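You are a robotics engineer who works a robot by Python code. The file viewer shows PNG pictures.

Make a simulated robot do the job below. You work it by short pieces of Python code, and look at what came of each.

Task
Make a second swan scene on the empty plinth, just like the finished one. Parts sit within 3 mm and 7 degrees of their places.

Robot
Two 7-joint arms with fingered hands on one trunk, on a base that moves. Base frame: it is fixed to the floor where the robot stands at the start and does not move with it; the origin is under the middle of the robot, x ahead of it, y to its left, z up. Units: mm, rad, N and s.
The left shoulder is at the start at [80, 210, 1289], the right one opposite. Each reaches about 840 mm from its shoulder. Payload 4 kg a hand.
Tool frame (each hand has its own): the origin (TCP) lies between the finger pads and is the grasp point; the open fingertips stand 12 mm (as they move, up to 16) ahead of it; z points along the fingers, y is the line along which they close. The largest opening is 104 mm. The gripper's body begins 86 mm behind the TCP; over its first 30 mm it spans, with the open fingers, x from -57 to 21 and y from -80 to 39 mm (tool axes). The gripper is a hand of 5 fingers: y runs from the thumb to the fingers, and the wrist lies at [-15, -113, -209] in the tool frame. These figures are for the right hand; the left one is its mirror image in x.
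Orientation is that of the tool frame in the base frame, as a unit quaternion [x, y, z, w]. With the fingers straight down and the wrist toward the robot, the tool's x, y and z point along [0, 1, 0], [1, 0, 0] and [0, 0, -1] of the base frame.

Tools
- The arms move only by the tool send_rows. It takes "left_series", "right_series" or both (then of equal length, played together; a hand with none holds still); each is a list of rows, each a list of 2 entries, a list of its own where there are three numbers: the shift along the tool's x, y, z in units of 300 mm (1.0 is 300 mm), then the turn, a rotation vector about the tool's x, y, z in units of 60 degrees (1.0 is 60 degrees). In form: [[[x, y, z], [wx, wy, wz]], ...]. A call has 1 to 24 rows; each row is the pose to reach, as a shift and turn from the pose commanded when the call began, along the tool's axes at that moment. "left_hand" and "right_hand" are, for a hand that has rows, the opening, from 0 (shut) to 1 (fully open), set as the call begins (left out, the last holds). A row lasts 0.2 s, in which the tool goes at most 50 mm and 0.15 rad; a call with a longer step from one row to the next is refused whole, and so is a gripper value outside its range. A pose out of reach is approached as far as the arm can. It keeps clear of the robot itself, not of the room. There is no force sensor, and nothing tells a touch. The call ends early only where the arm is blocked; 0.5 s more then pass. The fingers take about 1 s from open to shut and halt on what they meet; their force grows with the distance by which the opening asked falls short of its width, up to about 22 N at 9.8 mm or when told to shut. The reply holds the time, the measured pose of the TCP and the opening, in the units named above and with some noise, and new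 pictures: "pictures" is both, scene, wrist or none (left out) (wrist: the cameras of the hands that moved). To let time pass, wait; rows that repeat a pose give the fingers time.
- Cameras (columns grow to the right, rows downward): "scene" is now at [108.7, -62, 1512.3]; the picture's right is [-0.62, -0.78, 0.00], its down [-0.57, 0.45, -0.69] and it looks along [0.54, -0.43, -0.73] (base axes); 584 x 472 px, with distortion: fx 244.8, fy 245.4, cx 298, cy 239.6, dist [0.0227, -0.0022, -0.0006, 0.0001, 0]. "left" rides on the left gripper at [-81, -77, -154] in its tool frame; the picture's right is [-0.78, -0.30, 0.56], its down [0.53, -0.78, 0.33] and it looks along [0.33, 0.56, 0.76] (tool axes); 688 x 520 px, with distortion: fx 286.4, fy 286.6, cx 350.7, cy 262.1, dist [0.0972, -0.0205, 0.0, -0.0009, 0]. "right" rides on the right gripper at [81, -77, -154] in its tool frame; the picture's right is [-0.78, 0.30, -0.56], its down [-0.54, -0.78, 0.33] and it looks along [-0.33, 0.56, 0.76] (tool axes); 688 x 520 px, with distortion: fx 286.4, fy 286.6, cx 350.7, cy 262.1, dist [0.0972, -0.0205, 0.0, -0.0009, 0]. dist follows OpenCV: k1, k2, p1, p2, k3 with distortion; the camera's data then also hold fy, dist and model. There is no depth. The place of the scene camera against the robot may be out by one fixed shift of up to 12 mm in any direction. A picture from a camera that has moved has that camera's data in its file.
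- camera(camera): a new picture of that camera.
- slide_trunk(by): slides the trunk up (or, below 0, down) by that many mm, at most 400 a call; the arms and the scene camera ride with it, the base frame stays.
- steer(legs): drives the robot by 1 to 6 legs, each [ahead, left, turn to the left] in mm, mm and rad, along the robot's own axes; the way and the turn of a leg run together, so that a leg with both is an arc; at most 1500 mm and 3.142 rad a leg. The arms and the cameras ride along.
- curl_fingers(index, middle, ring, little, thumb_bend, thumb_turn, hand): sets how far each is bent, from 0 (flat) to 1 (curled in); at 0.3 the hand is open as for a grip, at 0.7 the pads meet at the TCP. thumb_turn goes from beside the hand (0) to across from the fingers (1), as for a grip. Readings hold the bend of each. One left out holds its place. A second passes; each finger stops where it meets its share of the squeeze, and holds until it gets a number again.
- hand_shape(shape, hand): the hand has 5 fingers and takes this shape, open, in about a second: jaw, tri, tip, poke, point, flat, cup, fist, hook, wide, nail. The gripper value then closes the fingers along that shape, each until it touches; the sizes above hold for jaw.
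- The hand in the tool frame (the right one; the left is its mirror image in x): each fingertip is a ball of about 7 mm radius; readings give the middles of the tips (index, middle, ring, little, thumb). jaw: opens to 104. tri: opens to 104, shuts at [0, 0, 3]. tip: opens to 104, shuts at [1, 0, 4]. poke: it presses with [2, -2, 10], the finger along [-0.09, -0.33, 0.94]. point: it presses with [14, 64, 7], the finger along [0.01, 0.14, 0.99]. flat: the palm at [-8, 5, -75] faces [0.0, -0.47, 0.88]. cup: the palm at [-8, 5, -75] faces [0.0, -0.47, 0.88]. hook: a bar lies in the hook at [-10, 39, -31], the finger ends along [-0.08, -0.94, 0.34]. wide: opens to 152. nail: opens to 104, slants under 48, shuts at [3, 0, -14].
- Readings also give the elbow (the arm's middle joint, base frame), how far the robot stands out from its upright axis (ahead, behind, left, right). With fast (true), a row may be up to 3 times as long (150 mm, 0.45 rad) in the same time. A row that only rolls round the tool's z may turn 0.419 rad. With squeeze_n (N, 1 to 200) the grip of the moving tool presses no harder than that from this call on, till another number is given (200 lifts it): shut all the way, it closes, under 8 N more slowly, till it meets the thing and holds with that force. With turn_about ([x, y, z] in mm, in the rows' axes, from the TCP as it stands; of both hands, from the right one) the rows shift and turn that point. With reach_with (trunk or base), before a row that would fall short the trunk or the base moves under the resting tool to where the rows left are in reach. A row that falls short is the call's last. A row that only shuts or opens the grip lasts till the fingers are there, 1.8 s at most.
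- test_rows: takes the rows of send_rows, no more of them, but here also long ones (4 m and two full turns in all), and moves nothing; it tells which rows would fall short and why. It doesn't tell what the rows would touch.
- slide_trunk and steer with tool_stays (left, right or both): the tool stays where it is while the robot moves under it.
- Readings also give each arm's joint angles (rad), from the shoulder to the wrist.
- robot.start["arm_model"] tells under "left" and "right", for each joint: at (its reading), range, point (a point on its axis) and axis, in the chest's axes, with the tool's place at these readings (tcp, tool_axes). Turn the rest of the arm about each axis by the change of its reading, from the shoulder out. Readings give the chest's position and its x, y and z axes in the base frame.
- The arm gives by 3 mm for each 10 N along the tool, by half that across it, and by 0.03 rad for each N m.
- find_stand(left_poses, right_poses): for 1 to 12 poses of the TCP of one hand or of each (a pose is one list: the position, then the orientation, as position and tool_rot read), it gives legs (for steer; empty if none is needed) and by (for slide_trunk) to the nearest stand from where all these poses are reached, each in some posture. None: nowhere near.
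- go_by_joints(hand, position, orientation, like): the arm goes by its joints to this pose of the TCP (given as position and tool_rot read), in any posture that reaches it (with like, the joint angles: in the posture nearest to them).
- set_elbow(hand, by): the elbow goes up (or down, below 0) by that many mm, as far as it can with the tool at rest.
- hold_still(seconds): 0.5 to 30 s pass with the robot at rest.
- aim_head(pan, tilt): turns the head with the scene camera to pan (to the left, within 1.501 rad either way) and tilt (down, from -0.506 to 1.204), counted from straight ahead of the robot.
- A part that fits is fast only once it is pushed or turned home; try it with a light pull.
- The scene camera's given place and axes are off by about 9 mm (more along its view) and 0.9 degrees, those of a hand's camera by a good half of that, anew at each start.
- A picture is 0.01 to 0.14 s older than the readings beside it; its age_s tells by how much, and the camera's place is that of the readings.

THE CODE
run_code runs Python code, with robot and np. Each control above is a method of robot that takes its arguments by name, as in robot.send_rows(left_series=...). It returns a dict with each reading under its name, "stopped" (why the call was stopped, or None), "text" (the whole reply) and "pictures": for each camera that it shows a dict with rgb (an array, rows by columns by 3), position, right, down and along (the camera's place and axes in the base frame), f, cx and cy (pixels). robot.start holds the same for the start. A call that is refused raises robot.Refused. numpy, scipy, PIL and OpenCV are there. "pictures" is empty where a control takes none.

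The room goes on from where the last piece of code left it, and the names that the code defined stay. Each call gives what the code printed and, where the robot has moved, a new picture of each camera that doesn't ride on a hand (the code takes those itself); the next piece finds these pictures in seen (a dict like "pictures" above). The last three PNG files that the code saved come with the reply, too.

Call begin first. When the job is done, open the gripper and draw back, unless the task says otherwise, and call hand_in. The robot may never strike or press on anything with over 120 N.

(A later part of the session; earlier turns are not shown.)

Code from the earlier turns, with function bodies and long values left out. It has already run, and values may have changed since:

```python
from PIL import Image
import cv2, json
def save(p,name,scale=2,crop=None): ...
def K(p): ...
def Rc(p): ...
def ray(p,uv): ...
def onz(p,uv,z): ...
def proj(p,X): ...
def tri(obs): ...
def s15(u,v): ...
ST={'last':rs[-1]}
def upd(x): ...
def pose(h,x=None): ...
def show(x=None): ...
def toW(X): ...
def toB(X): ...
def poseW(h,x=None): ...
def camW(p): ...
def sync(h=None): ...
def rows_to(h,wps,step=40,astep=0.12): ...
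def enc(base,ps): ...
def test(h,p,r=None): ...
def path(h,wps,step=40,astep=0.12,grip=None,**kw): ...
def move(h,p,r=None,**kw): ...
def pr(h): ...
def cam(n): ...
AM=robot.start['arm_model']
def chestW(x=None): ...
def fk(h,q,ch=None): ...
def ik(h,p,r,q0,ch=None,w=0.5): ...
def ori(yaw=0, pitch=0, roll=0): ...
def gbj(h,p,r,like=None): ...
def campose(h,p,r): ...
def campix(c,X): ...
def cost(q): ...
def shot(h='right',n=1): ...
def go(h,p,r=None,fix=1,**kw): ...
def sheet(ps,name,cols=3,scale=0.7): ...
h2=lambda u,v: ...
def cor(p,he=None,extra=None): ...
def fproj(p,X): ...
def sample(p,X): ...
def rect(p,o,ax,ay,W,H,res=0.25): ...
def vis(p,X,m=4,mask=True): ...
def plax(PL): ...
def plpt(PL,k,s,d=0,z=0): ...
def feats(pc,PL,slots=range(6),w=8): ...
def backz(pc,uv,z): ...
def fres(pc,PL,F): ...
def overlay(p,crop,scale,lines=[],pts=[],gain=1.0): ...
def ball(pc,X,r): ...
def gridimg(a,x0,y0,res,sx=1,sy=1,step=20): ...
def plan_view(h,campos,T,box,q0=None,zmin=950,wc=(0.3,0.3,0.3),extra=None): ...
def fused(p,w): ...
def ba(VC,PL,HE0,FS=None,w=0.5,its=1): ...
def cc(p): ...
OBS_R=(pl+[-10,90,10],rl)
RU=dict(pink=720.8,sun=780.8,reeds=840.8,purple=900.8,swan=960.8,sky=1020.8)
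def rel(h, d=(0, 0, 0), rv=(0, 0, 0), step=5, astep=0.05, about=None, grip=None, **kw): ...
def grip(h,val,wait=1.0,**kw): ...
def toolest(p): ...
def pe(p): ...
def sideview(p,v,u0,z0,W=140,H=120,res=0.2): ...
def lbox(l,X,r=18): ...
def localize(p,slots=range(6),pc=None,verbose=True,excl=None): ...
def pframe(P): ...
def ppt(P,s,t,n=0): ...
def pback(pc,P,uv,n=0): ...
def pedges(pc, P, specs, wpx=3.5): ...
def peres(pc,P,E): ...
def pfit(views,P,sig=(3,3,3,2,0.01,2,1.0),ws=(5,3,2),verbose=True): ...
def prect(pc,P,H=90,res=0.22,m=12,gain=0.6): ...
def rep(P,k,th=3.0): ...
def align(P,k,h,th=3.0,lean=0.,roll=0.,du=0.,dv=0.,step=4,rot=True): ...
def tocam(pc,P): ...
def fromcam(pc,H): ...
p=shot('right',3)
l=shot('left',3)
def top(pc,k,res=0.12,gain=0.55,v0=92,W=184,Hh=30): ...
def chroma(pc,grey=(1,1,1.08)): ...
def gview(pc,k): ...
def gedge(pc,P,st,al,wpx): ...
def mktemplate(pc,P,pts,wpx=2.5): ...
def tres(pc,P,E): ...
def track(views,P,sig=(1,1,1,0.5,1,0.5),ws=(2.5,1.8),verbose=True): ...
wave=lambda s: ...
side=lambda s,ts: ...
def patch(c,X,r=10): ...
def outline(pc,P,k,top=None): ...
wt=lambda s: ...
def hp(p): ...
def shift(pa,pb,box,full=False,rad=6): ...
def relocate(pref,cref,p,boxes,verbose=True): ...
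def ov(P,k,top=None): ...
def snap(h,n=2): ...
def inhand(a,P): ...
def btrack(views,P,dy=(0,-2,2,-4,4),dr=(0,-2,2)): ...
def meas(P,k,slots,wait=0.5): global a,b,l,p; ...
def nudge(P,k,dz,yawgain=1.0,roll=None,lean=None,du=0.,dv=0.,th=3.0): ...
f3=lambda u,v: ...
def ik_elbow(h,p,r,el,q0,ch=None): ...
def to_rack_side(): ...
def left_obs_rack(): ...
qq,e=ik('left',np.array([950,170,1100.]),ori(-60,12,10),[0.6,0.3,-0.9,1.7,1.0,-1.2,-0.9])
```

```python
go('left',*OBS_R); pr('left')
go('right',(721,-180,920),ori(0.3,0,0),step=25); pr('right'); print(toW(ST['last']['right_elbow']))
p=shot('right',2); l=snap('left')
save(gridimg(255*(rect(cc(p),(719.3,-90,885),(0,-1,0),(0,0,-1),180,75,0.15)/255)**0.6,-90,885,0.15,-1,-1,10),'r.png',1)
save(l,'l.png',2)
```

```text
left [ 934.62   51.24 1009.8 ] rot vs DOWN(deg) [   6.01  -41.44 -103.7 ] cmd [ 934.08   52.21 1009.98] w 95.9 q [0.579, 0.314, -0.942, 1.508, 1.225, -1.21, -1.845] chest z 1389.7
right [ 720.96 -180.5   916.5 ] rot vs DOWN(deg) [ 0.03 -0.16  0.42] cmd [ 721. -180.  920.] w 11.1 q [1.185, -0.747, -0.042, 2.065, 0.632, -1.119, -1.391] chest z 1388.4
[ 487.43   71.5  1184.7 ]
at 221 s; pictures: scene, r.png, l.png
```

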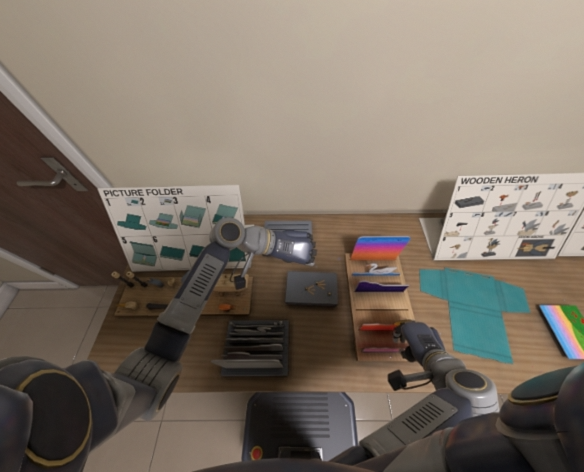

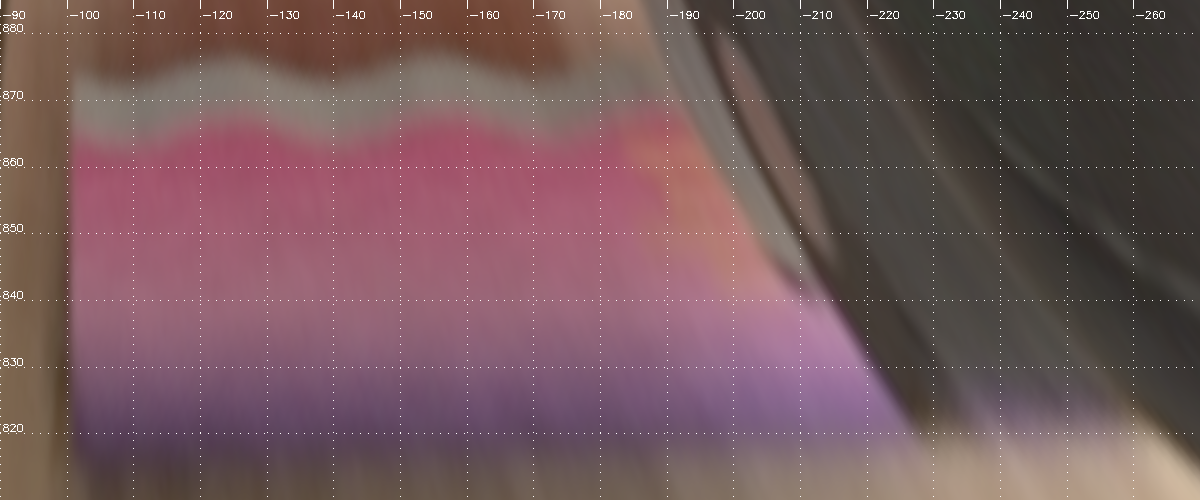

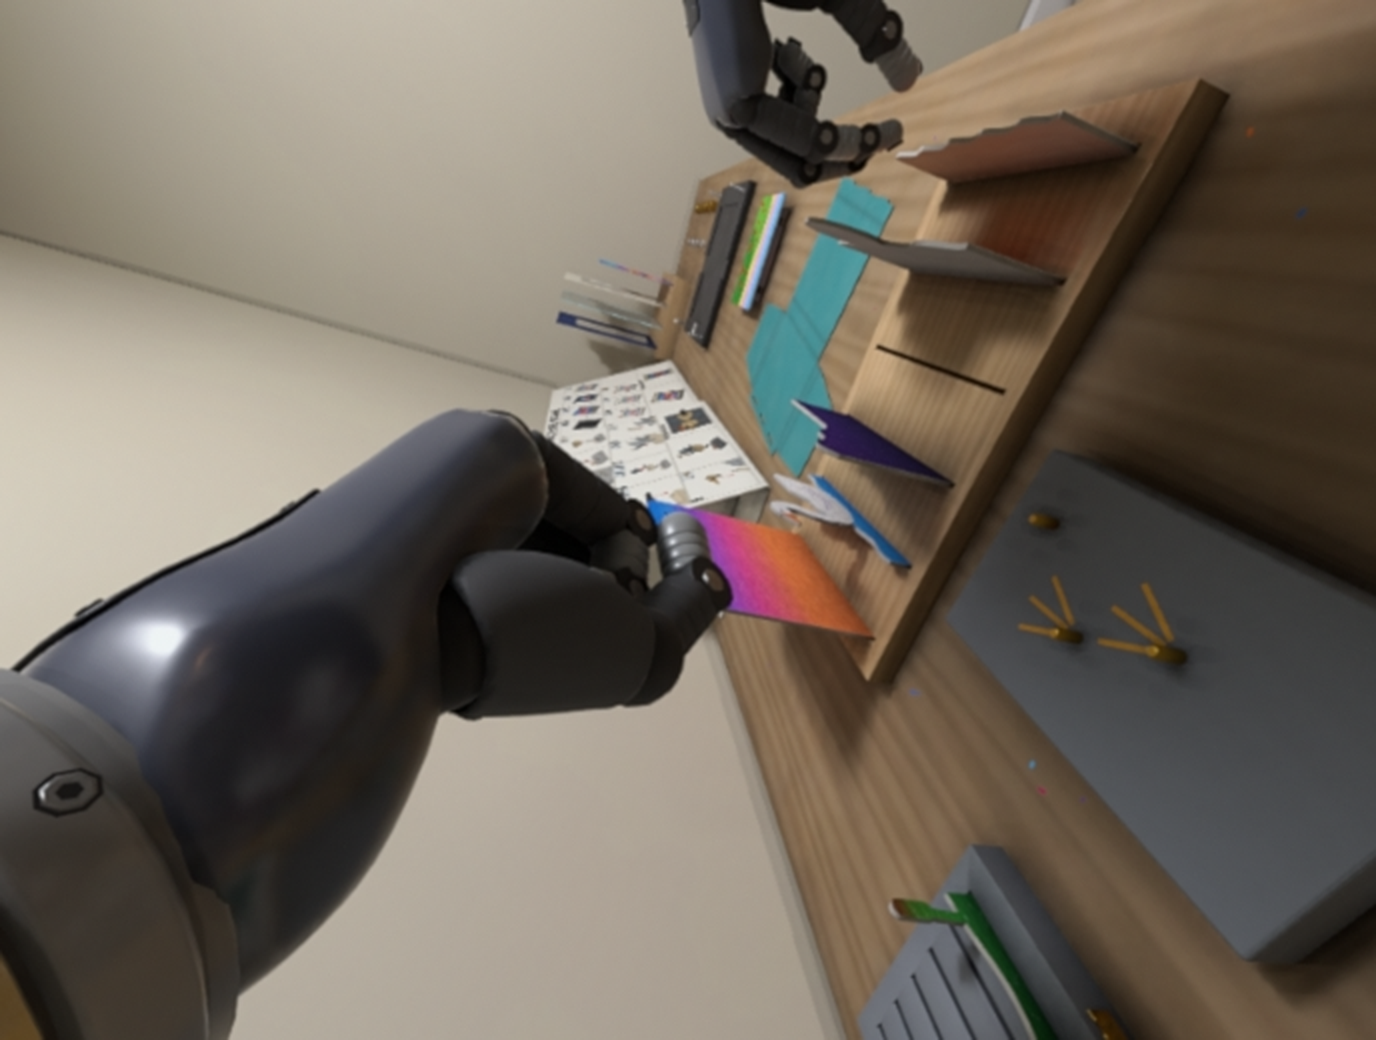

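```python
def pick_pose(name,off,z,pitch=5,roll=0): return np.array([RU[name]+0.7-off*0.005,-180+off,z]),ori(0.3,pitch,roll)
pp,rr=pick_pose('pink',0,858)
go('right',pp+[0,0,28],rr,step=15); p=shot('right',1); pe(p)
rel('right',pp-toolest(p)[0],step=6); p=shot('right',2); pe(p); l=snap('left')
Image.fromarray(overlay(p,np.array([150,200,420,420]),4,gain=1.6)).save('r.png'); Image.fromarray(overlay(l,np.array([400,0,600,130]),5,gain=1.6)).save('l.png')
```

```text
tool [ 719.81 -178.87  885.91] [ 0.26 -4.75 -0.04]
tool [ 722.46 -180.67  858.13] [ 0.31 -4.7  -0.08]
at 225 s; pictures: scene, r.png, l.png
```

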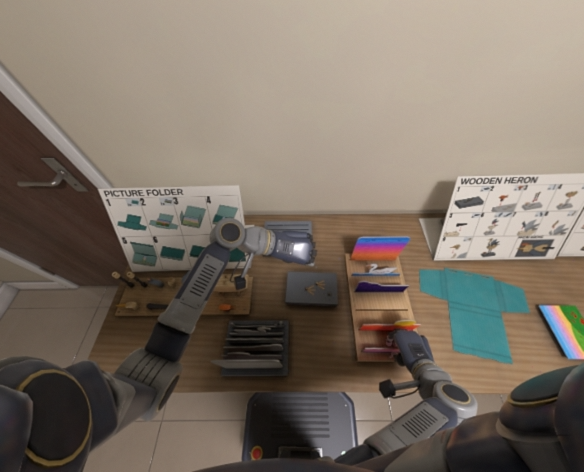

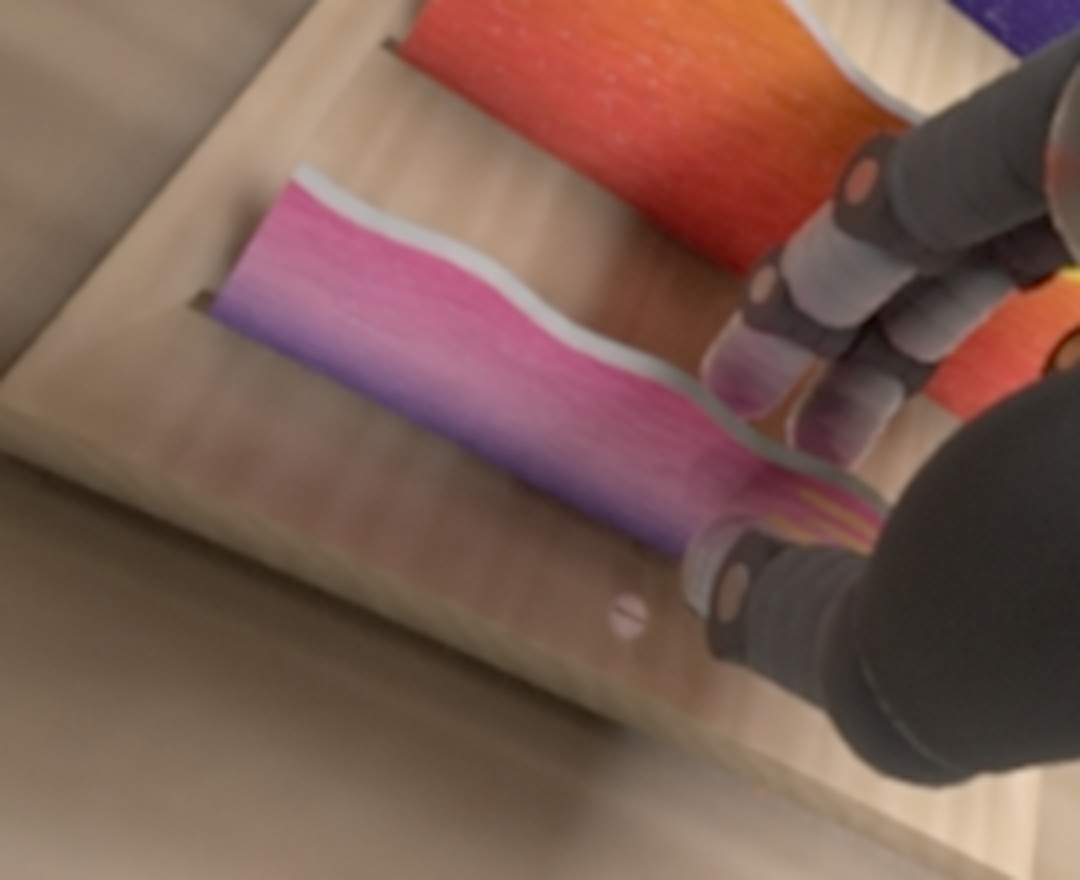

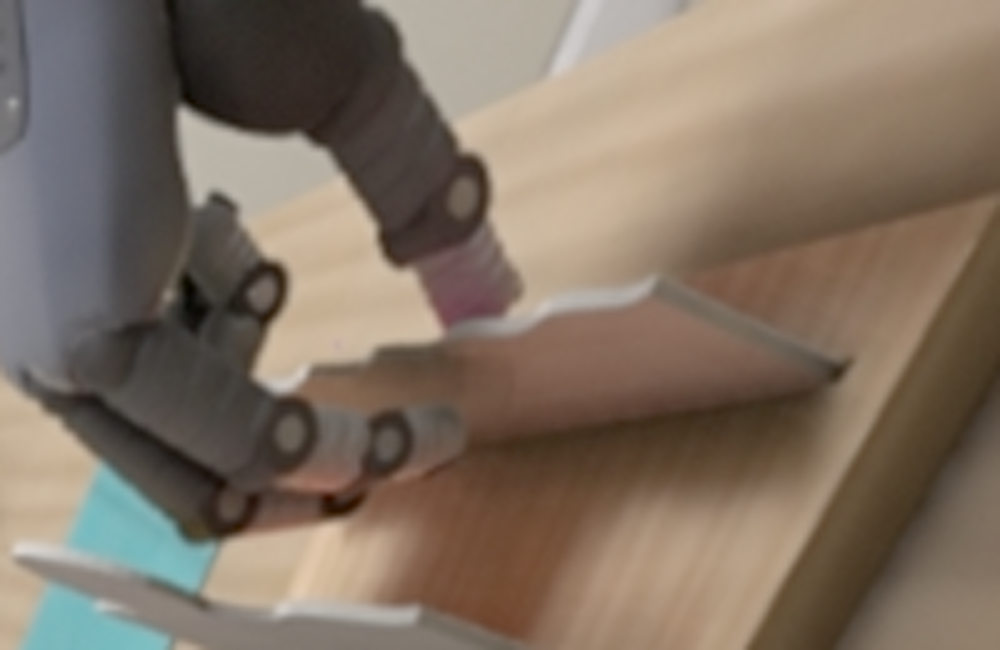

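```python
pb=p; rel('right',(-0.5,0,0)); grip('right',0,wait=1.5,squeeze_n=15); pg=shot('right',2); pe(pg); bx=(212,245,300,300); print('shift on closing',shift(pb,pg,bx))
rel('right',(0,0,28),step=2)
for i in range(8):
    upd(robot.hold_still(seconds=0.5)); q=snap('right',1); print(q['t'],shift(pg,q,(218,240,250,268),rad=12),shift(pg,q,(280,275,315,305),rad=12),[q['tips'][j] for j in (0,1,4)])
Image.fromarray(overlay(q,np.array([150,200,420,420]),4,gain=1.6)).save('r.png')
```

```text
width 0.0 [[8.2, 5.2, 4.7], [-7.9, 6.1, 4.0], [-25.2, -5.1, -64.7], [-36.6, -4.7, -70.3], [-0.3, -7.7, 3.1]]
tool [ 722.45 -180.67  858.13] [ 0.31 -4.7  -0.08]
shift on closing [ 1.36 -1.72]
232.4 [-1.06  0.63] [-1.25 -0.36] [[8.8, 4.6, 3.8], [-7.9, 6.1, 4.0], [-0.3, -7.7, 3.1]]
232.9 [-1.01  0.41] [-0.94 -0.34] [[8.8, 4.6, 3.8], [-7.9, 6.1, 4.0], [-0.3, -7.7, 3.1]]
233.4 [-0.79  0.05] [-0.9  -0.57] [[8.8, 4.6, 3.8], [-7.9, 6.1, 4.0], [-0.3, -7.7, 3.1]]
233.9 [-0.79  0.01] [-0.88 -0.57] [[8.8, 4.6, 3.8], [-7.9, 6.1, 4.0], [-0.3, -7.7, 3.1]]
234.4 [-0.77  0.06] [-0.69 -0.48] [[8.8, 4.6, 3.8], [-7.9, 6.1, 4.0], [-0.3, -7.7, 3.1]]
234.9 [-0.78  0.05] [-0.95 -0.61] [[8.8, 4.6, 3.8], [-7.9, 6.1, 4.0], [-0.3, -7.7, 3.1]]
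235.4 [-0.82  0.03] [-0.9  -0.58] [[8.8, 4.6, 3.8], [-7.9, 6.1, 4.0], [-0.3, -7.7, 3.1]]
235.9 [-0.72  0.07] [-0.82 -0.54] [[8.8, 4.6, 3.8], [-7.9, 6.1, 4.0], [-0.3, -7.7, 3.1]]
at 236 s; pictures: scene, r.png
```

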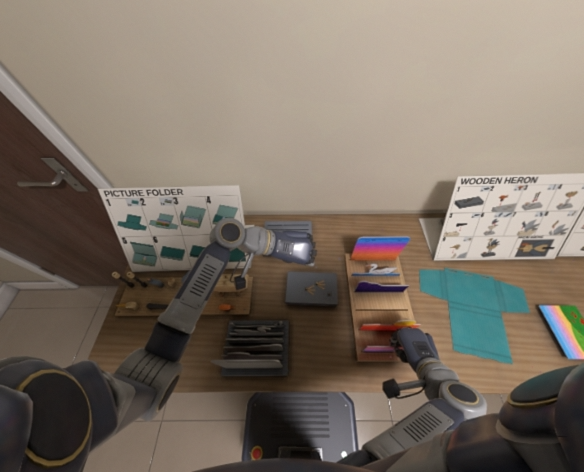

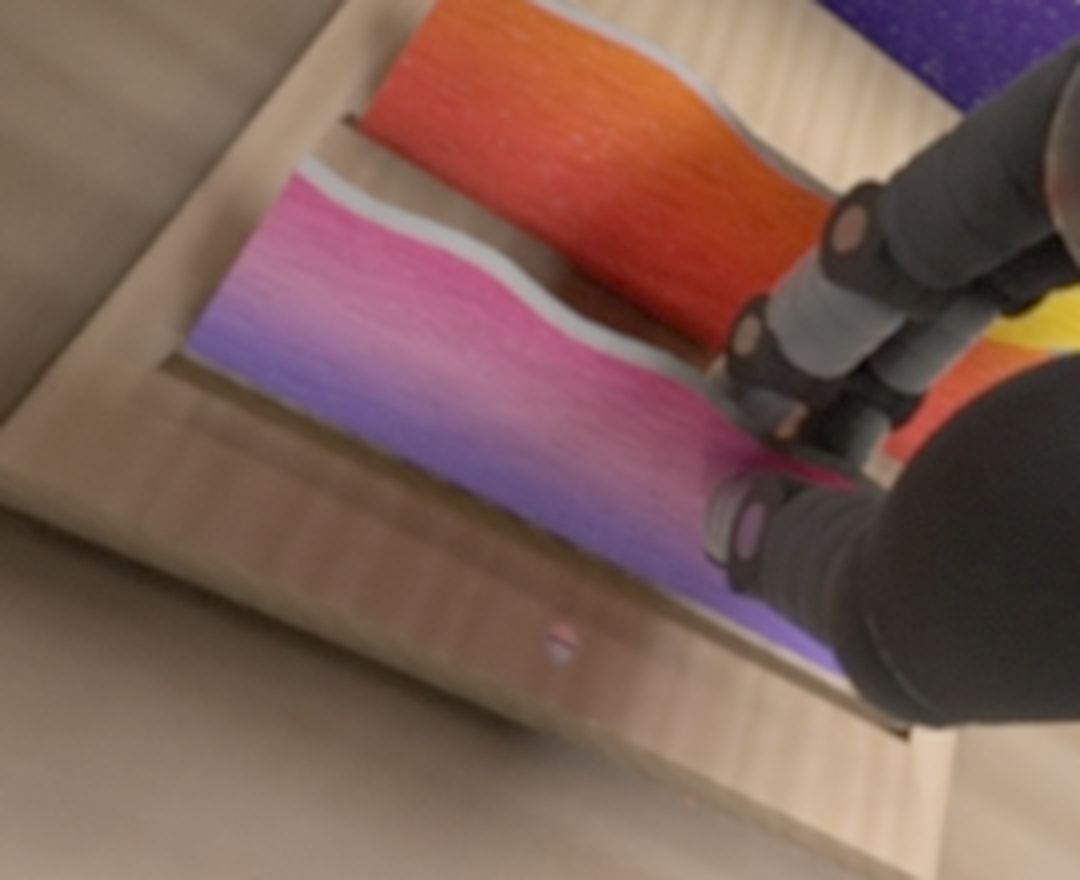

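```python
rel('right',(0,0,70),step=10); sync('right'); path('right',[((730,-180,1040),None),((850,-160,1060),None)],step=15)
def left_obs_front(p=(900,215,915),r=ori(-5,12)):
    sync('left'); path('left',[((950,170,1080),ori(-60,12,10))],step=35)
    qq,e,el=ik_elbow('left',np.array([920,215,1080.]),r,[600,400,1110],[1.2,0.4,-1.8,2.1,-0.2,-1.3,0.6]); print(qq,e,el)
    gbj('left',[920,215,1080.],r,qq); go('left',p,r,step=25); pr('left'); print(toW(ST['last']['left_elbow']))
left_obs_front()
```

```text
STOPPED: stopped in row 3 (right hand): the arm was blocked (arm near the robot's body); the commanded pose is now the measured one
OFF right 159.93691139985398 0.0 t: 238.6
left_position: [889.8, -290.1, 1009.9]
left_tool_rot: [0.896, -0.317, 0.21, 0.228]
left_gripper_width: 95.9
left_shape: fist
left_bend: [1.0, 1.0, 1.0, 1.0, 0.86, 0.85]
left_fingertips: [[-6.1, -5.4, -57.6], [9.9, -6.9, -56.6], [24.2, -10.1, -62.5], [37.3, -10.6, -67.2], [-18.9, 18.1, -19.7]]
left_joint angles: [0.579, 0.316, -0.942, 1.508, 1.227, -1.21, -1.843]
left_elbow: [710.3, 99.9, 
Traceback (most recent call last):
  File "code73", line 2, in <module>
    rel('right',(0,0,70),step=10); sync('right'); path('right',[((730,-180,1040),None),((850,-160,1060),None)],step=15)
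                                                  ~~~~^^^^^^^^^^^^^^^^^^^^^^^^^^^^^^^^^^^^^^^^^^^^^^^^^^^^^^^^^^^^^^^^^
  File "code5", line 43, in path
    print('OFF',h,err,ea,x['text'][:400]); sync(h); raise RuntimeError('move fell short')
                                                    ^^^^^^^^^^^^^^^^^^^^^^^^^^^^^^^^^^^^^
RuntimeError: move fell short
at 239 s; pictures: scene
```

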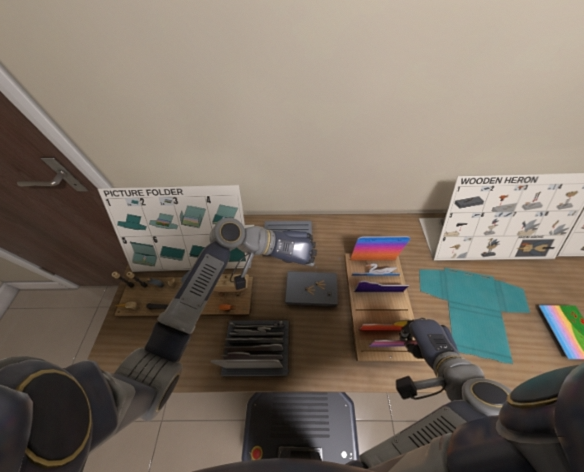

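```python
pr('right'); print(toW(ST['last']['right_elbow']), ST['last']['trunk travel left (down, up)'])
q=snap('right',1); print(shift(pg,q,(218,240,250,268),rad=12),[q['tips'][j] for j in (0,1,4)]); save(q,'r.png',1.5)
p0_=poseW('right')[0]
for d in ([25,0,10],[25,0,30],[25,0,60],[120,0,70]): print(d,test('right',p0_+d).split('\n')[0])
```

```text
right [ 720.84 -179.91  967.8 ] rot vs DOWN(deg) [ 0.23 -4.74 -0.08] cmd [ 720.84 -179.91  967.8 ] w 0.0 q [1.154, -0.803, 0.033, 2.21, 0.752, -1.192, -1.382] chest z 1389.9
[ 474.58   80.57 1199.6 ] [-765.0, 75.0]
[-0.07  0.54] [[8.8, 4.6, 3.8], [-7.9, 6.1, 4.0], [-0.3, -7.7, 3.1]]
[25, 0, 10] every row is in reach
[25, 0, 30] every row is in reach
[25, 0, 60] every row is in reach
[120, 0, 70] every row is in reach
at 239 s; pictures: scene, r.png
```

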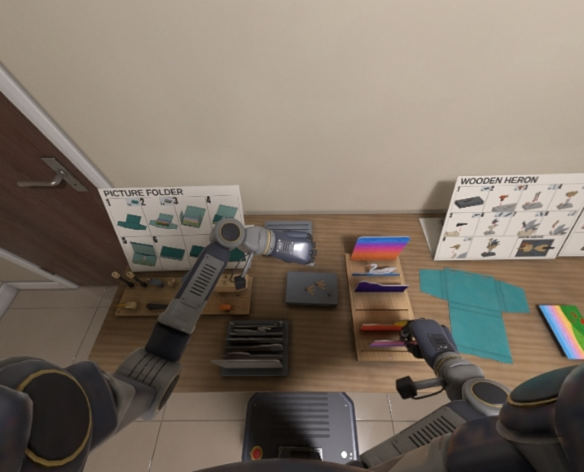

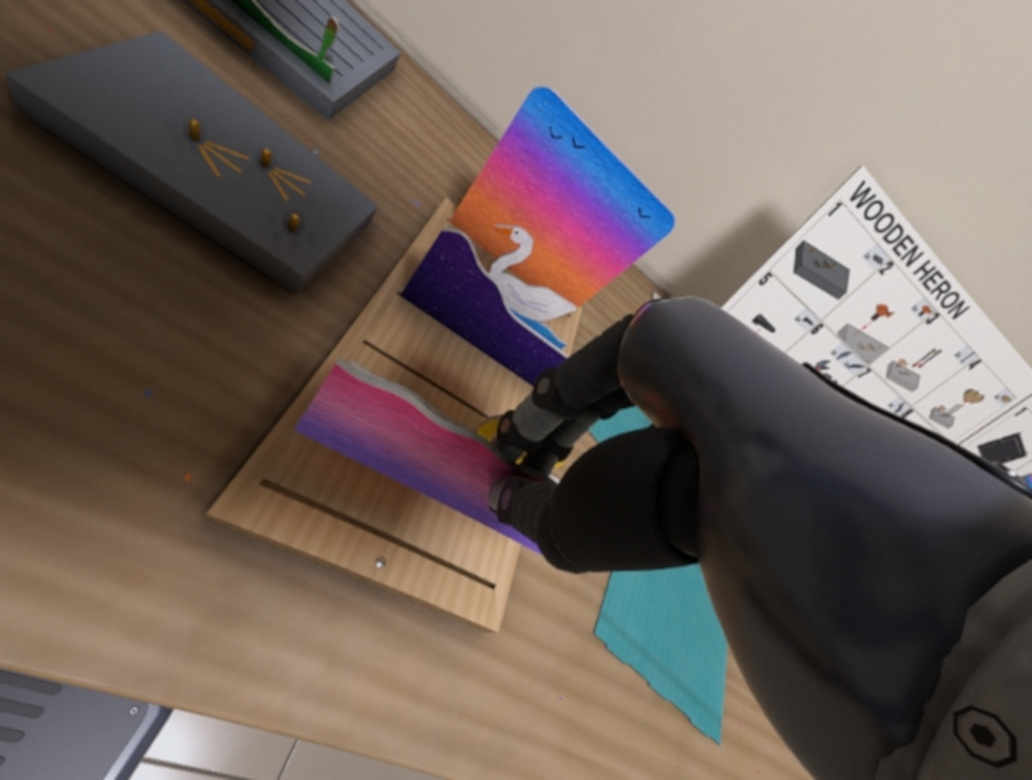

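```python
sync('right'); path('right',[(p0_+[30,0,12],None),(p0_+[45,0,42],None),(p0_+[90,0,60],None),((860,-160,1060),None)],step=12); pr('right'); print(toW(ST['last']['right_elbow']))
def left_obs_front(p=(900,215,915),r=ori(-5,12)):
    sync('left'); path('left',[((950,170,1080),ori(-60,12,10))],step=35)
    qq,e,el=ik_elbow('left',np.array([920,215,1080.]),r,[600,400,1110],[1.2,0.4,-1.8,2.1,-0.2,-1.3,0.6]); print(qq,e,el)
    gbj('left',[920,215,1080.],r,qq); go('left',p,r,step=25); pr('left'); print(toW(ST['last']['left_elbow']))
left_obs_front()
```

```text
STOPPED: stopped in row 2 (right hand): the arm was blocked (arm near the robot's body); the commanded pose is now the measured one
OFF right 168.27136289449376 0.0019984099717798094 t: 239.3
left_position: [889.8, -289.9, 1010.0]
left_tool_rot: [0.896, -0.317, 0.21, 0.228]
left_gripper_width: 95.9
left_shape: fist
left_bend: [1.0, 1.0, 1.0, 1.0, 0.86, 0.85]
left_fingertips: [[-6.1, -5.4, -57.6], [9.9, -6.9, -56.6], [24.2, -10.1, -62.5], [37.3, -10.6, -67.2], [-18.9, 18.1, -19.7]]
left_joint angles: [0.579, 0.316, -0.942, 1.508, 1.227, -1.21, -1.843]
left_elbow: [710.3, 99.9, 
Traceback (most recent call last):
  File "code75", line 2, in <module>
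    sync('right'); path('right',[(p0_+[30,0,12],None),(p0_+[45,0,42],None),(p0_+[90,0,60],None),((860,-160,1060),None)],step=12); pr('right'); print(toW(ST['last']['right_elbow']))
                   ~~~~^^^^^^^^^^^^^^^^^^^^^^^^^^^^^^^^^^^^^^^^^^^^^^^^^^^^^^^^^^^^^^^^^^^^^^^^^^^^^^^^^^^^^^^^^^^^^^^^^^^^^^^^^
  File "code5", line 43, in path
    print('OFF',h,err,ea,x['text'][:400]); sync(h); raise RuntimeError('move fell short')
                                                    ^^^^^^^^^^^^^^^^^^^^^^^^^^^^^^^^^^^^^
RuntimeError: move fell short
at 239 s; pictures: scene
```

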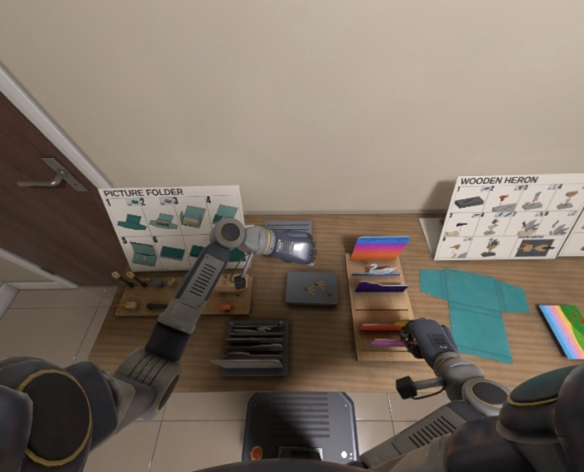

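```python
pr('right'); print(toW(ST['last']['right_elbow']))
pp,rr=poseW('right'); qn=ST['last']['right_joint angles']
for el in ([520,100,1240],[440,20,1160]): print(ik_elbow('right',pp,rr,el,qn))
x=upd(robot.set_elbow(hand='right',by=25)); print(toW(x['right_elbow'])); sync(); pr('right')
```

```text
right [ 720.71 -179.85  967.7 ] rot vs DOWN(deg) [ 0.16 -4.83 -0.08] cmd [ 720.71 -179.85  967.7 ] w 0.0 q [1.152, -0.805, 0.035, 2.21, 0.752, -1.189, -1.382] chest z 1389.9
[ 474.58   80.57 1199.6 ]
(array([ 1.38, -0.8 , -0.05,  2.21,  0.71, -1.3 , -1.5 ]), np.float64(0.0), array([ 522.38,   96.35, 1194.18]))
(array([ 0.88, -0.81,  0.12,  2.21,  0.78, -1.06, -1.22]), np.float64(0.0), array([ 421.85,   51.95, 1197.19]))
[ 474.58   80.57 1199.6 ]
right [ 720.77 -179.72  967.7 ] rot vs DOWN(deg) [ 0.16 -4.83 -0.08] cmd [ 720.77 -179.72  967.7 ] w 0.0 q [1.152, -0.805, 0.035, 2.21, 0.752, -1.189, -1.382] chest z 1389.9
at 240 s; pictures: scene
```

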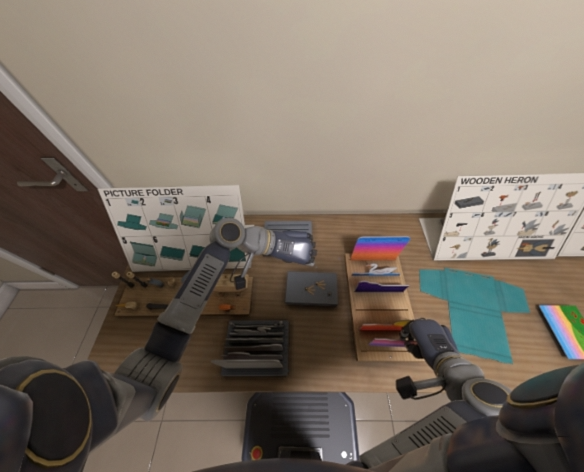

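```python
x=upd(robot.slide_trunk(by=70)); sync(); pr('right')
rel('right',(0,0,-30),step=8); pr('right'); print(toW(ST['last']['right_elbow']))
rel('right',(60,0,0),step=10); pr('right'); print(toW(ST['last']['right_elbow']))
```

```text
STOPPED: the arm was blocked (arm near the robot's body); the commanded pose is now the measured one
right [ 720.95 -179.65  968.1 ] rot vs DOWN(deg) [ 0.16 -4.83 -0.08] cmd [ 720.95 -179.65  968.1 ] w 0.0 q [1.152, -0.805, 0.033, 2.211, 0.752, -1.189, -1.381] chest z 1389.9
STOPPED: stopped in row 2 (right hand): the arm was blocked; the commanded pose is now the measured one
right [ 720.51 -179.61  964.4 ] rot vs DOWN(deg) [-0.09 -4.8  -0.18] cmd [ 720.51 -179.61  964.4 ] w 0.0 q [1.15, -0.803, 0.035, 2.201, 0.756, -1.18, -1.386] chest z 1389.9
[ 475.65   81.41 1196.1 ]
STOPPED: stopped in row 3 (right hand): the arm was blocked; the commanded pose is now the measured one
right [ 728.07 -182.79  964.7 ] rot vs DOWN(deg) [-0.03 -4.7  -0.66] cmd [ 728.07 -182.79  964.7 ] w 0.0 q [1.148, -0.784, 0.002, 2.203, 0.717, -1.171, -1.344] chest z 1389.7
[ 472.23   78.05 1193.8 ]
at 242 s; pictures: scene
```

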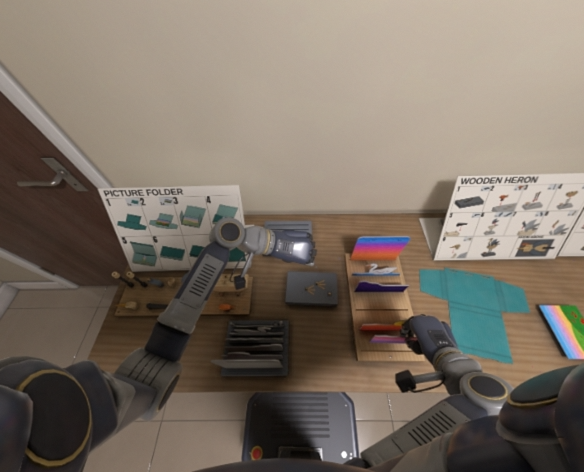

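```python
print(ST['last']['text'])
q=snap('right',1); print(shift(pg,q,(218,240,250,268),rad=12)); save(q,'r.png',1.5)
a_=upd(robot.aim_head(pan=-0.3,tilt=1.2)); save(a_['pictures']['scene'],'a.png',2)
pl,rl,ql=plan_view('left',[800,330,1200],[(472,78,1194),(400,80,1250),(400,80,1100)],(400,60,640,460),zmin=1100)
print(test('left',pl,rl))
```

```text
t: 242.2
left_position: [889.8, -288.3, 1012.0]
left_tool_rot: [0.897, -0.316, 0.21, 0.227]
left_gripper_width: 95.9
left_shape: fist
left_bend: [1.0, 1.0, 1.0, 1.0, 0.86, 0.85]
left_fingertips: [[-6.1, -5.4, -57.6], [9.9, -6.9, -56.6], [24.2, -10.1, -62.5], [37.3, -10.6, -67.2], [-18.9, 18.1, -19.7]]
left_joint angles: [0.578, 0.316, -0.941, 1.51, 1.225, -1.211, -1.84]
left_elbow: [710.3, 99.9, 1097.7]
right_position: [612.7, -433.7, 964.7]
right_tool_rot: [0.828, 0.56, 0.023, 0.034]
right_gripper_width: 0.0
right_shape: tri
right_bend: [0.7, 0.7, 1.0, 1.0, 0.71, 1.0]
right_fingertips: [[8.9, 6.3, 3.5], [-9.0, 5.6, 4.4], [-25.4, -4.4, -64.8], [-36.6, -5.3, -70.9], [-0.3, -7.7, 3.1]]
right_joint angles: [1.148, -0.784, 0.002, 2.203, 0.717, -1.171, -1.344]
right_elbow: [468.5, -98.0, 1193.8]
right joints allow a turn about the tool's z of: [0.698, 0.0]
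trunk travel left (down, up): [-765.0, 75.0]
robot x, y, heading: [484.0, -100.4, -0.369]
stands out: [472.0, 270.0, 333.0, 326.0]
chest position: [485.2, -100.8, 1389.7]
chest axes: [[0.9329, -0.3602, -0.0011], [0.3602, 0.9329, -0.0002], [0.0011, -0.0002, 1.0]]
head pan, tilt: [0.0, 1.0]
stopped in row 3 (right hand): the arm was blocked; the commanded pose is now the measured one
[ 2.63 -2.78]
q [ 0.27 -0.45 -2.3   1.86 -1.99 -1.78 -1.13] tcp [ 621.32   51.47 1275.63] ypr [-56.35 -29.1  107.07] cam [ 448.23   88.72 1205.91] px [[388.0, 38.0], [720.0, -115.0], [277.0, 739.0]] elbow,wrist [ 447.63  275.32 1114.08] [ 383.58   39.82 1289.62]
left hand would fall short: row 1 (row 1: the arm would meet the robot's body; short by 138.0 mm and 0.559 rad; no clear posture reaches the last pose from here; it does with the base -200.0 mm ahead and 0.0 to the left; with reach_with the robot looks for a place from which the rows are in reach)
left fingertips at the last pose, as now bent (base frame): [[541.0, -174.0, 1257.0], [539.0, -180.0, 1272.0], [531.0, -186.0, 1285.0], [524.0, -193.0, 1293.0], [585.0, -184.0, 1245.0]]
at 243 s; pictures: scene, r.png, a.png
```

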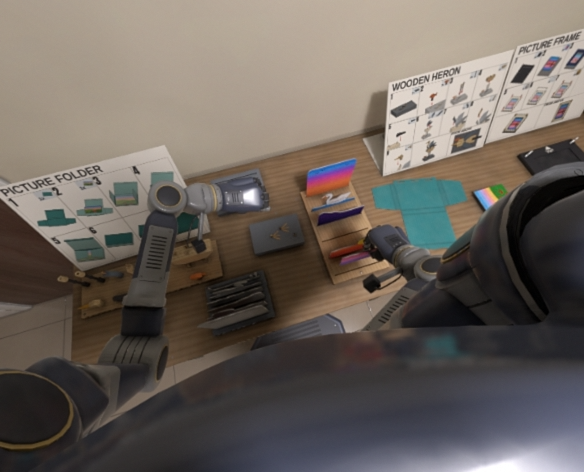

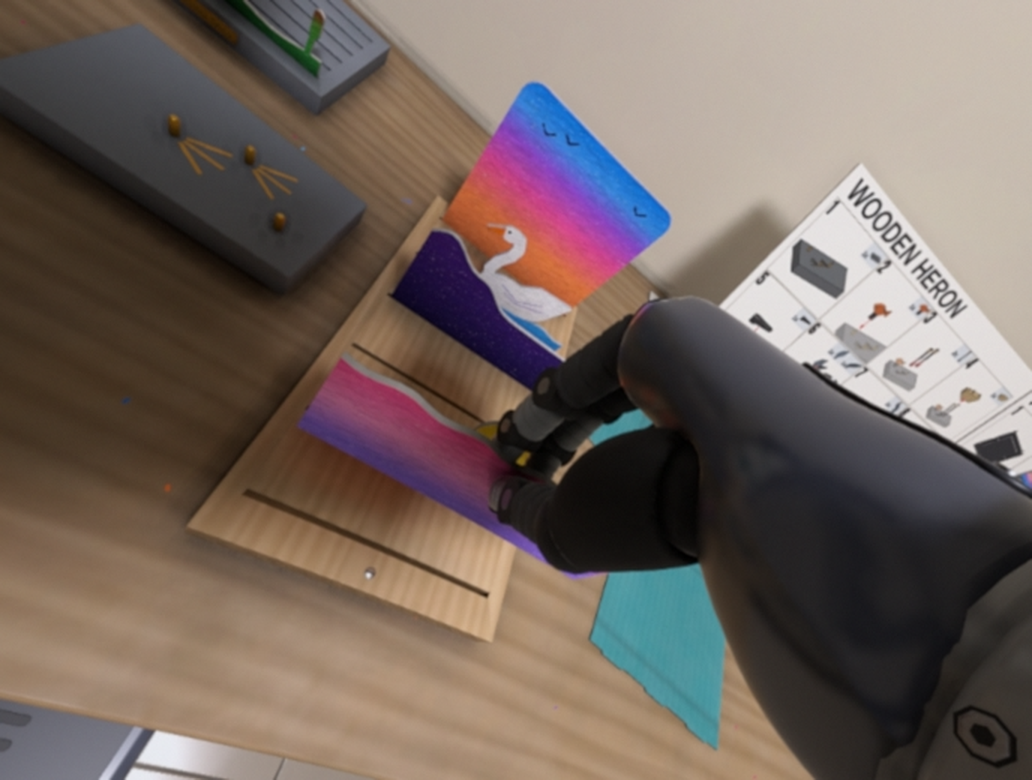

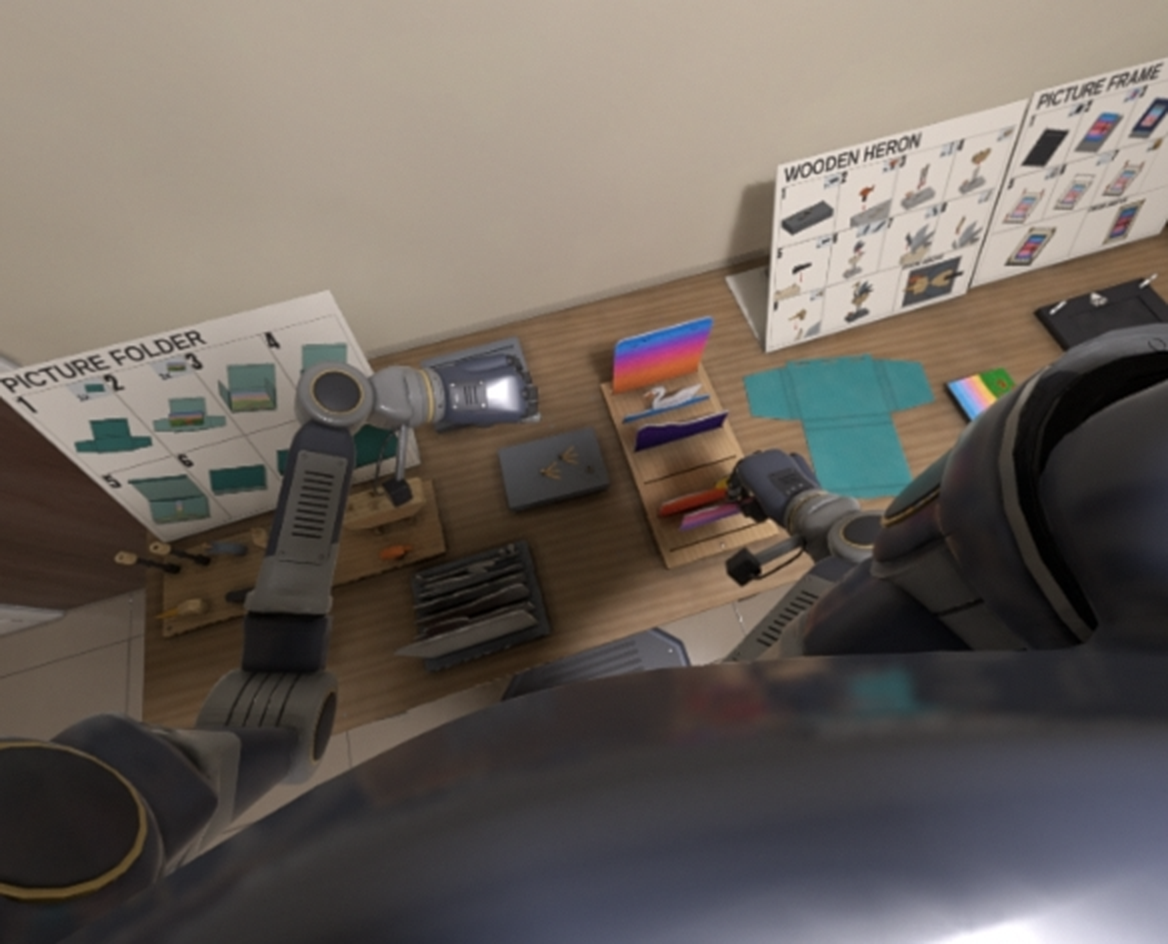

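```python
pp,rr=poseW('right'); qn=ST['last']['right_joint angles']
for el in ([560,100,1180],[520,100,1190],[490,90,1190],[440,60,1190]): print(ik_elbow('right',pp,rr,el,qn))
x=upd(robot.set_elbow(hand='right',by=-12)); print(toW(x['right_elbow']),x['text'][-150:]); sync(); pr('right')
```

```text
(array([ 1.55, -0.79, -0.14,  2.19,  0.64, -1.35, -1.57]), np.float64(0.0), array([ 558.6 ,  100.28, 1193.78]))
(array([ 1.38, -0.78, -0.08,  2.19,  0.68, -1.27, -1.47]), np.float64(0.0), array([ 521.68,   93.3 , 1190.89]))
(array([ 1.23, -0.78, -0.03,  2.19,  0.7 , -1.21, -1.39]), np.float64(0.0), array([ 492.25,   84.02, 1189.71]))
(array([ 0.97, -0.78,  0.06,  2.19,  0.74, -1.09, -1.24]), np.float64(0.0), array([ 440.82,   58.71, 1190.41]))
[ 474.2    77.42 1192.6 ] n: [485.4, -100.9, 1389.9]
chest axes: [[0.9329, -0.3602, -0.0013], [0.3602, 0.9329, -0.0002], [0.0013, -0.0003, 1.0]]
head pan, tilt: [-0.302, 1.199]
right [ 728.26 -182.72  964.8 ] rot vs DOWN(deg) [-0.03 -4.7  -0.66] cmd [ 728.26 -182.72  964.8 ] w 0.0 q [1.148, -0.784, 0.002, 2.203, 0.716, -1.169, -1.344] chest z 1389.9
at 244 s; pictures: scene
```

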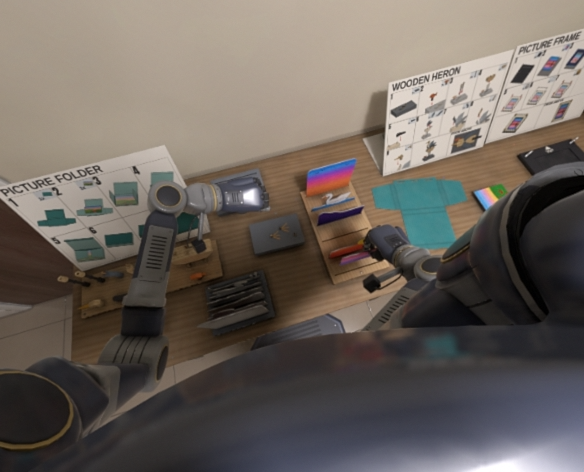

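```python
for p_,o in [((760,130,1220),(-110,60,10)),((740,160,1230),(-120,65,10)),((720,200,1230),(-125,70,0)),((720,220,1230),(-115,70,-10))]:
    r_=ori(*o); c=campose('left',p_,r_); qq,e=ik('left',np.array(p_,float),r_,ST['last']['left_joint angles'])
    print(p_,o,c['position'],campix(c,[(472,78,1194),(400,80,1250),(400,80,1100)])[0].round().tolist(),qq,round(e,1),fk('left',qq)[2][[3,5]].round().tolist(),test('left',p_,r_).split('\n')[0][:150])
```

```text
(760, 130, 1220) (-110, 60, 10) [ 713.84  314.58 1222.11] [[715.0, 88.0], [755.0, -47.0], [952.0, 113.0]] [ 0.91  0.07 -0.68  1.92  1.91 -1.9  -1.17] 0.0 [[559.0, 304.0, 1089.0], [821.0, 360.0, 1226.0]] every row is in reach
(740, 160, 1230) (-120, 65, 10) [ 726.38  349.43 1218.36] [[616.0, 186.0], [633.0, 101.0], [765.0, 220.0]] [ 1.1   0.17 -0.89  1.83  2.13 -1.99 -1.14] 0.0 [[569.0, 332.0, 1092.0], [840.0, 376.0, 1215.0]] every row is in reach
(720, 200, 1230) (-125, 70, 0) [ 751.76  386.57 1210.31] [[531.0, 266.0], [544.0, 208.0], [625.0, 307.0]] [ 1.32  0.45 -1.35  1.68  2.45 -1.99 -1.2 ] 0.0 [[579.0, 420.0, 1118.0], [867.0, 384.0, 1195.0]] every row is in reach
(720, 220, 1230) (-115, 70, -10) [ 748.89  407.42 1214.33] [[525.0, 277.0], [543.0, 221.0], [613.0, 321.0]] [ 1.4   0.52 -1.42  1.67  2.5  -1.99 -1.18] 0.0 [[572.0, 441.0, 1128.0], [863.0, 407.0, 1193.0]] every row is in reach
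at 244 s; pictures: scene
```

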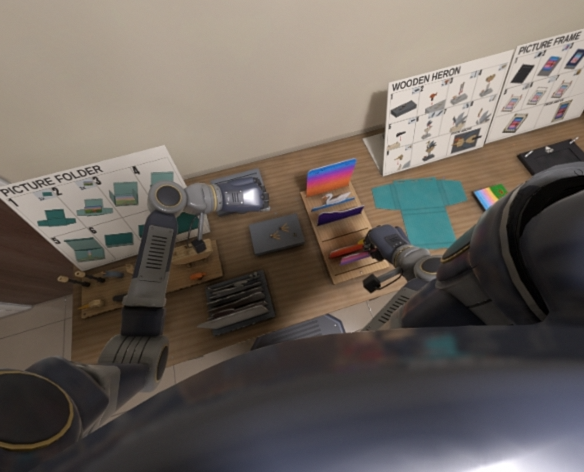

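```python
sync('left'); path('left',[((900,120,1130),ori(-110,35,20)),((760,200,1210),ori(-122,66,3))],step=25,astep=0.08); pr('left')
l=shot('left',2); Image.fromarray(overlay(l,np.array([300,60,688,460]),3,pts=[(fproj(cc(l),toW(np.array(ST['last']['right_elbow']))),(255,0,0))],gain=1.8)).save('l.png')
```

```text
left [ 760.88  200.52 1210.2 ] rot vs DOWN(deg) [ -66.78  -40.59 -104.18] cmd [ 760.  200. 1210.] w 95.9 q [1.15, 0.431, -1.107, 1.583, 2.318, -2.012, -1.25] chest z 1389.6
at 248 s; pictures: scene, l.png
```

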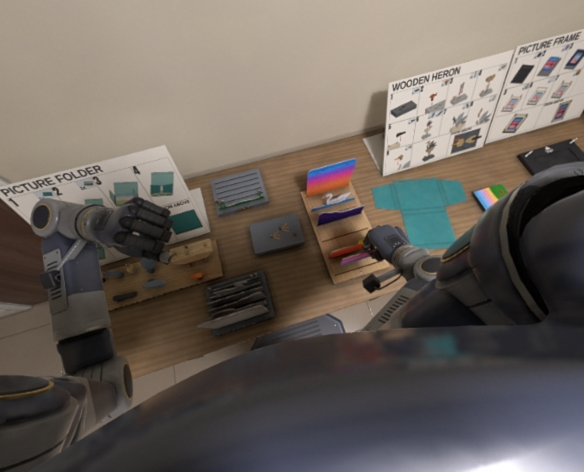

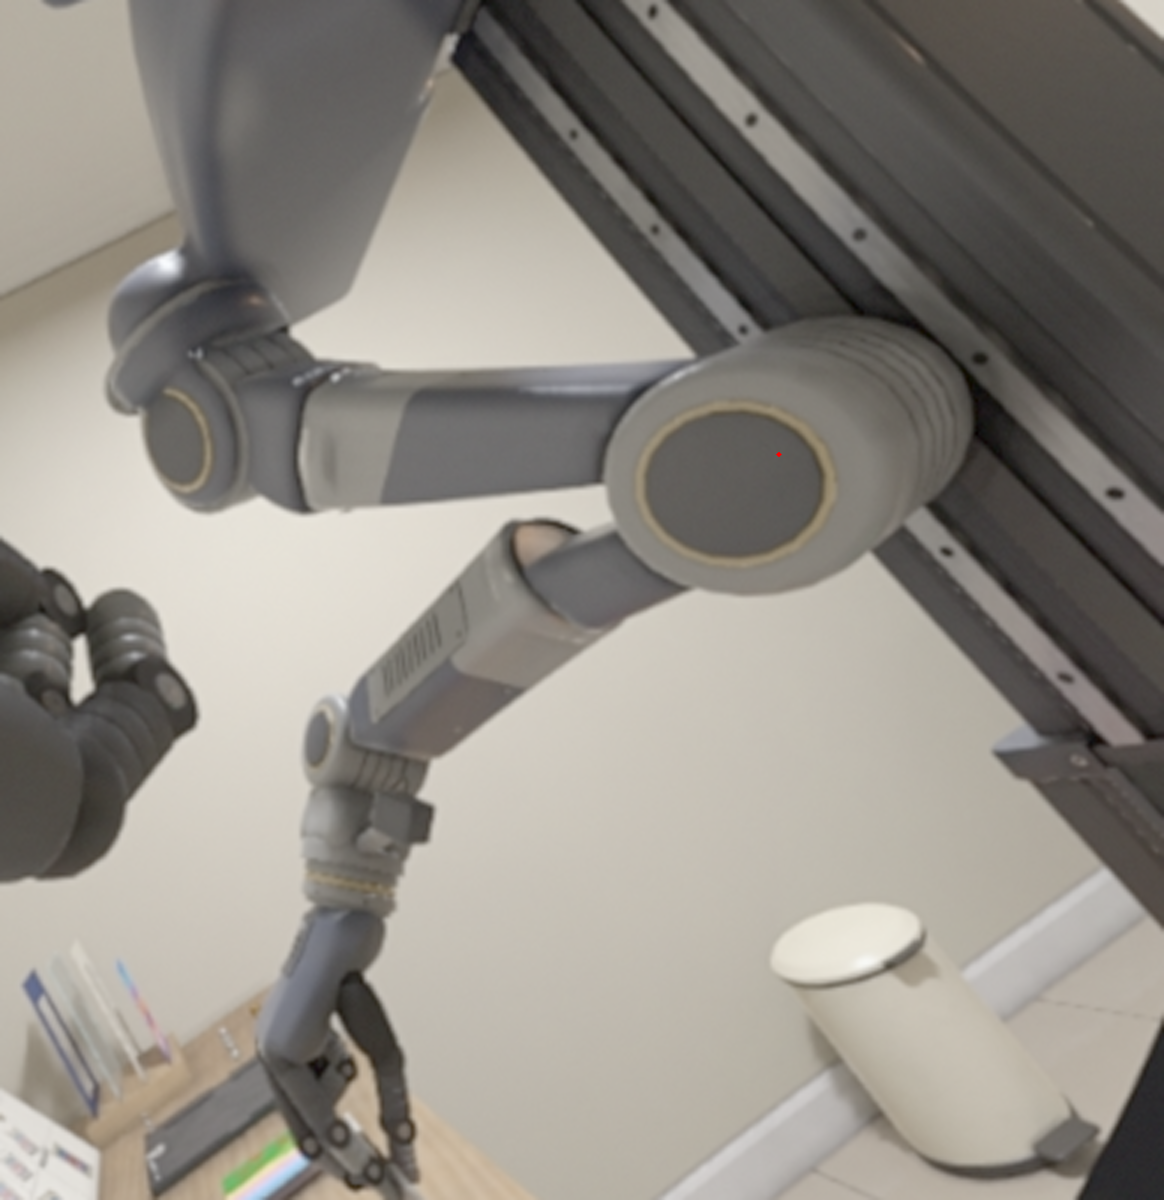

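```python
def elbow_back(h,q,ch=None):
    m=AM[h]; Rm=np.eye(3)
    for i in range(3):
        a_=np.array(m['axis'][i]);Rm=Rm@cv2.Rodrigues(a_/np.linalg.norm(a_)*(q[i]-m['at'][i]))[0]
    ax=Rm@np.array(m['axis'][3]); e=fk(h,q,ch)[2][3]
    return e[0]-55*abs(ax[0])-48*np.sqrt(1-ax[0]**2)
for q in ([1.185,-0.747,-0.042,2.065,0,0,0],[1.178,-0.775,0.218,1.871,0,0,0],[1.08,-0.593,-0.061,2.075,0,0,0],[1.154,-0.803,0.033,2.21,0,0,0],ST['last']['right_joint angles']): print(q[:4],elbow_back('right',q))
def jac(h,q):
    p,r,_=fk(h,q); J=[]
    for i in range(7):
        d=np.array(q,float);d[i]+=1e-4;pp,rr,_=fk(h,d); J.append(np.r_[pp-p,np.degrees((rr*r.inv()).as_rotvec())]/1e-4)
    return np.array(J).T
qn=np.array(ST['last']['right_joint angles']); J=jac('right',qn); g=np.array([(elbow_back('right',qn+1e-4*np.eye(7)[i])-elbow_back('right',qn))/1e-4 for i in range(7)])
print('dq grad',g); print('per mm / per deg',g@np.linalg.pinv(J)); print('q1 twist',J[:,0]*0.1)
```

```text
[1.185, -0.747, -0.042, 2.065] 413.9871260693255
[1.178, -0.775, 0.218, 1.871] 418.92919410931216
[1.08, -0.593, -0.061, 2.075] 407.02511871245065
[1.154, -0.803, 0.033, 2.21] 405.0864601349141
[1.148, -0.785, 0.0, 2.199] 404.0493609149499
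dq grad [227.37  81.73  33.28   0.     0.     0.     0.  ]
per mm / per deg [ 0.11 -0.37 -0.02  1.37  0.31 -0.79]
q1 twist [ -5.24 -16.04   0.02   0.    -0.01  -5.73]
at 248 s; pictures: none, as the robot has not moved
```

```python
for i in range(2):
    x=rel('right',(0,-14,0),(2,0,-5),step=4,astep=0.025); pr('right'); print(elbow_back('right',x['right_joint angles']))
    if x['stopped']: break
q=snap('right',1); print(shift(pg,q,(218,240,250,268),rad=12))
l=snap('left',1); Image.fromarray(overlay(l,np.array([300,60,688,460]),2,gain=1.8)).save('l.png')
```

```text
right [ 729.38 -190.86  963.9 ] rot vs DOWN(deg) [ 1.95 -4.67 -5.39] cmd [ 729.38 -190.86  963.9 ] w 0.0 q [1.176, -0.757, 0.009, 2.185, 0.717, -1.175, -1.272] chest z 1389.8
412.56529138548046
right [ 727.56 -204.98  964.8 ] rot vs DOWN(deg) [  4.02  -4.7  -10.17] cmd [ 727.56 -204.98  964.8 ] w 0.0 q [1.223, -0.71, 0.012, 2.173, 0.709, -1.206, -1.199] chest z 1389.7
426.9877000968426
[-2.18  5.75]
at 250 s; pictures: scene, l.png
```

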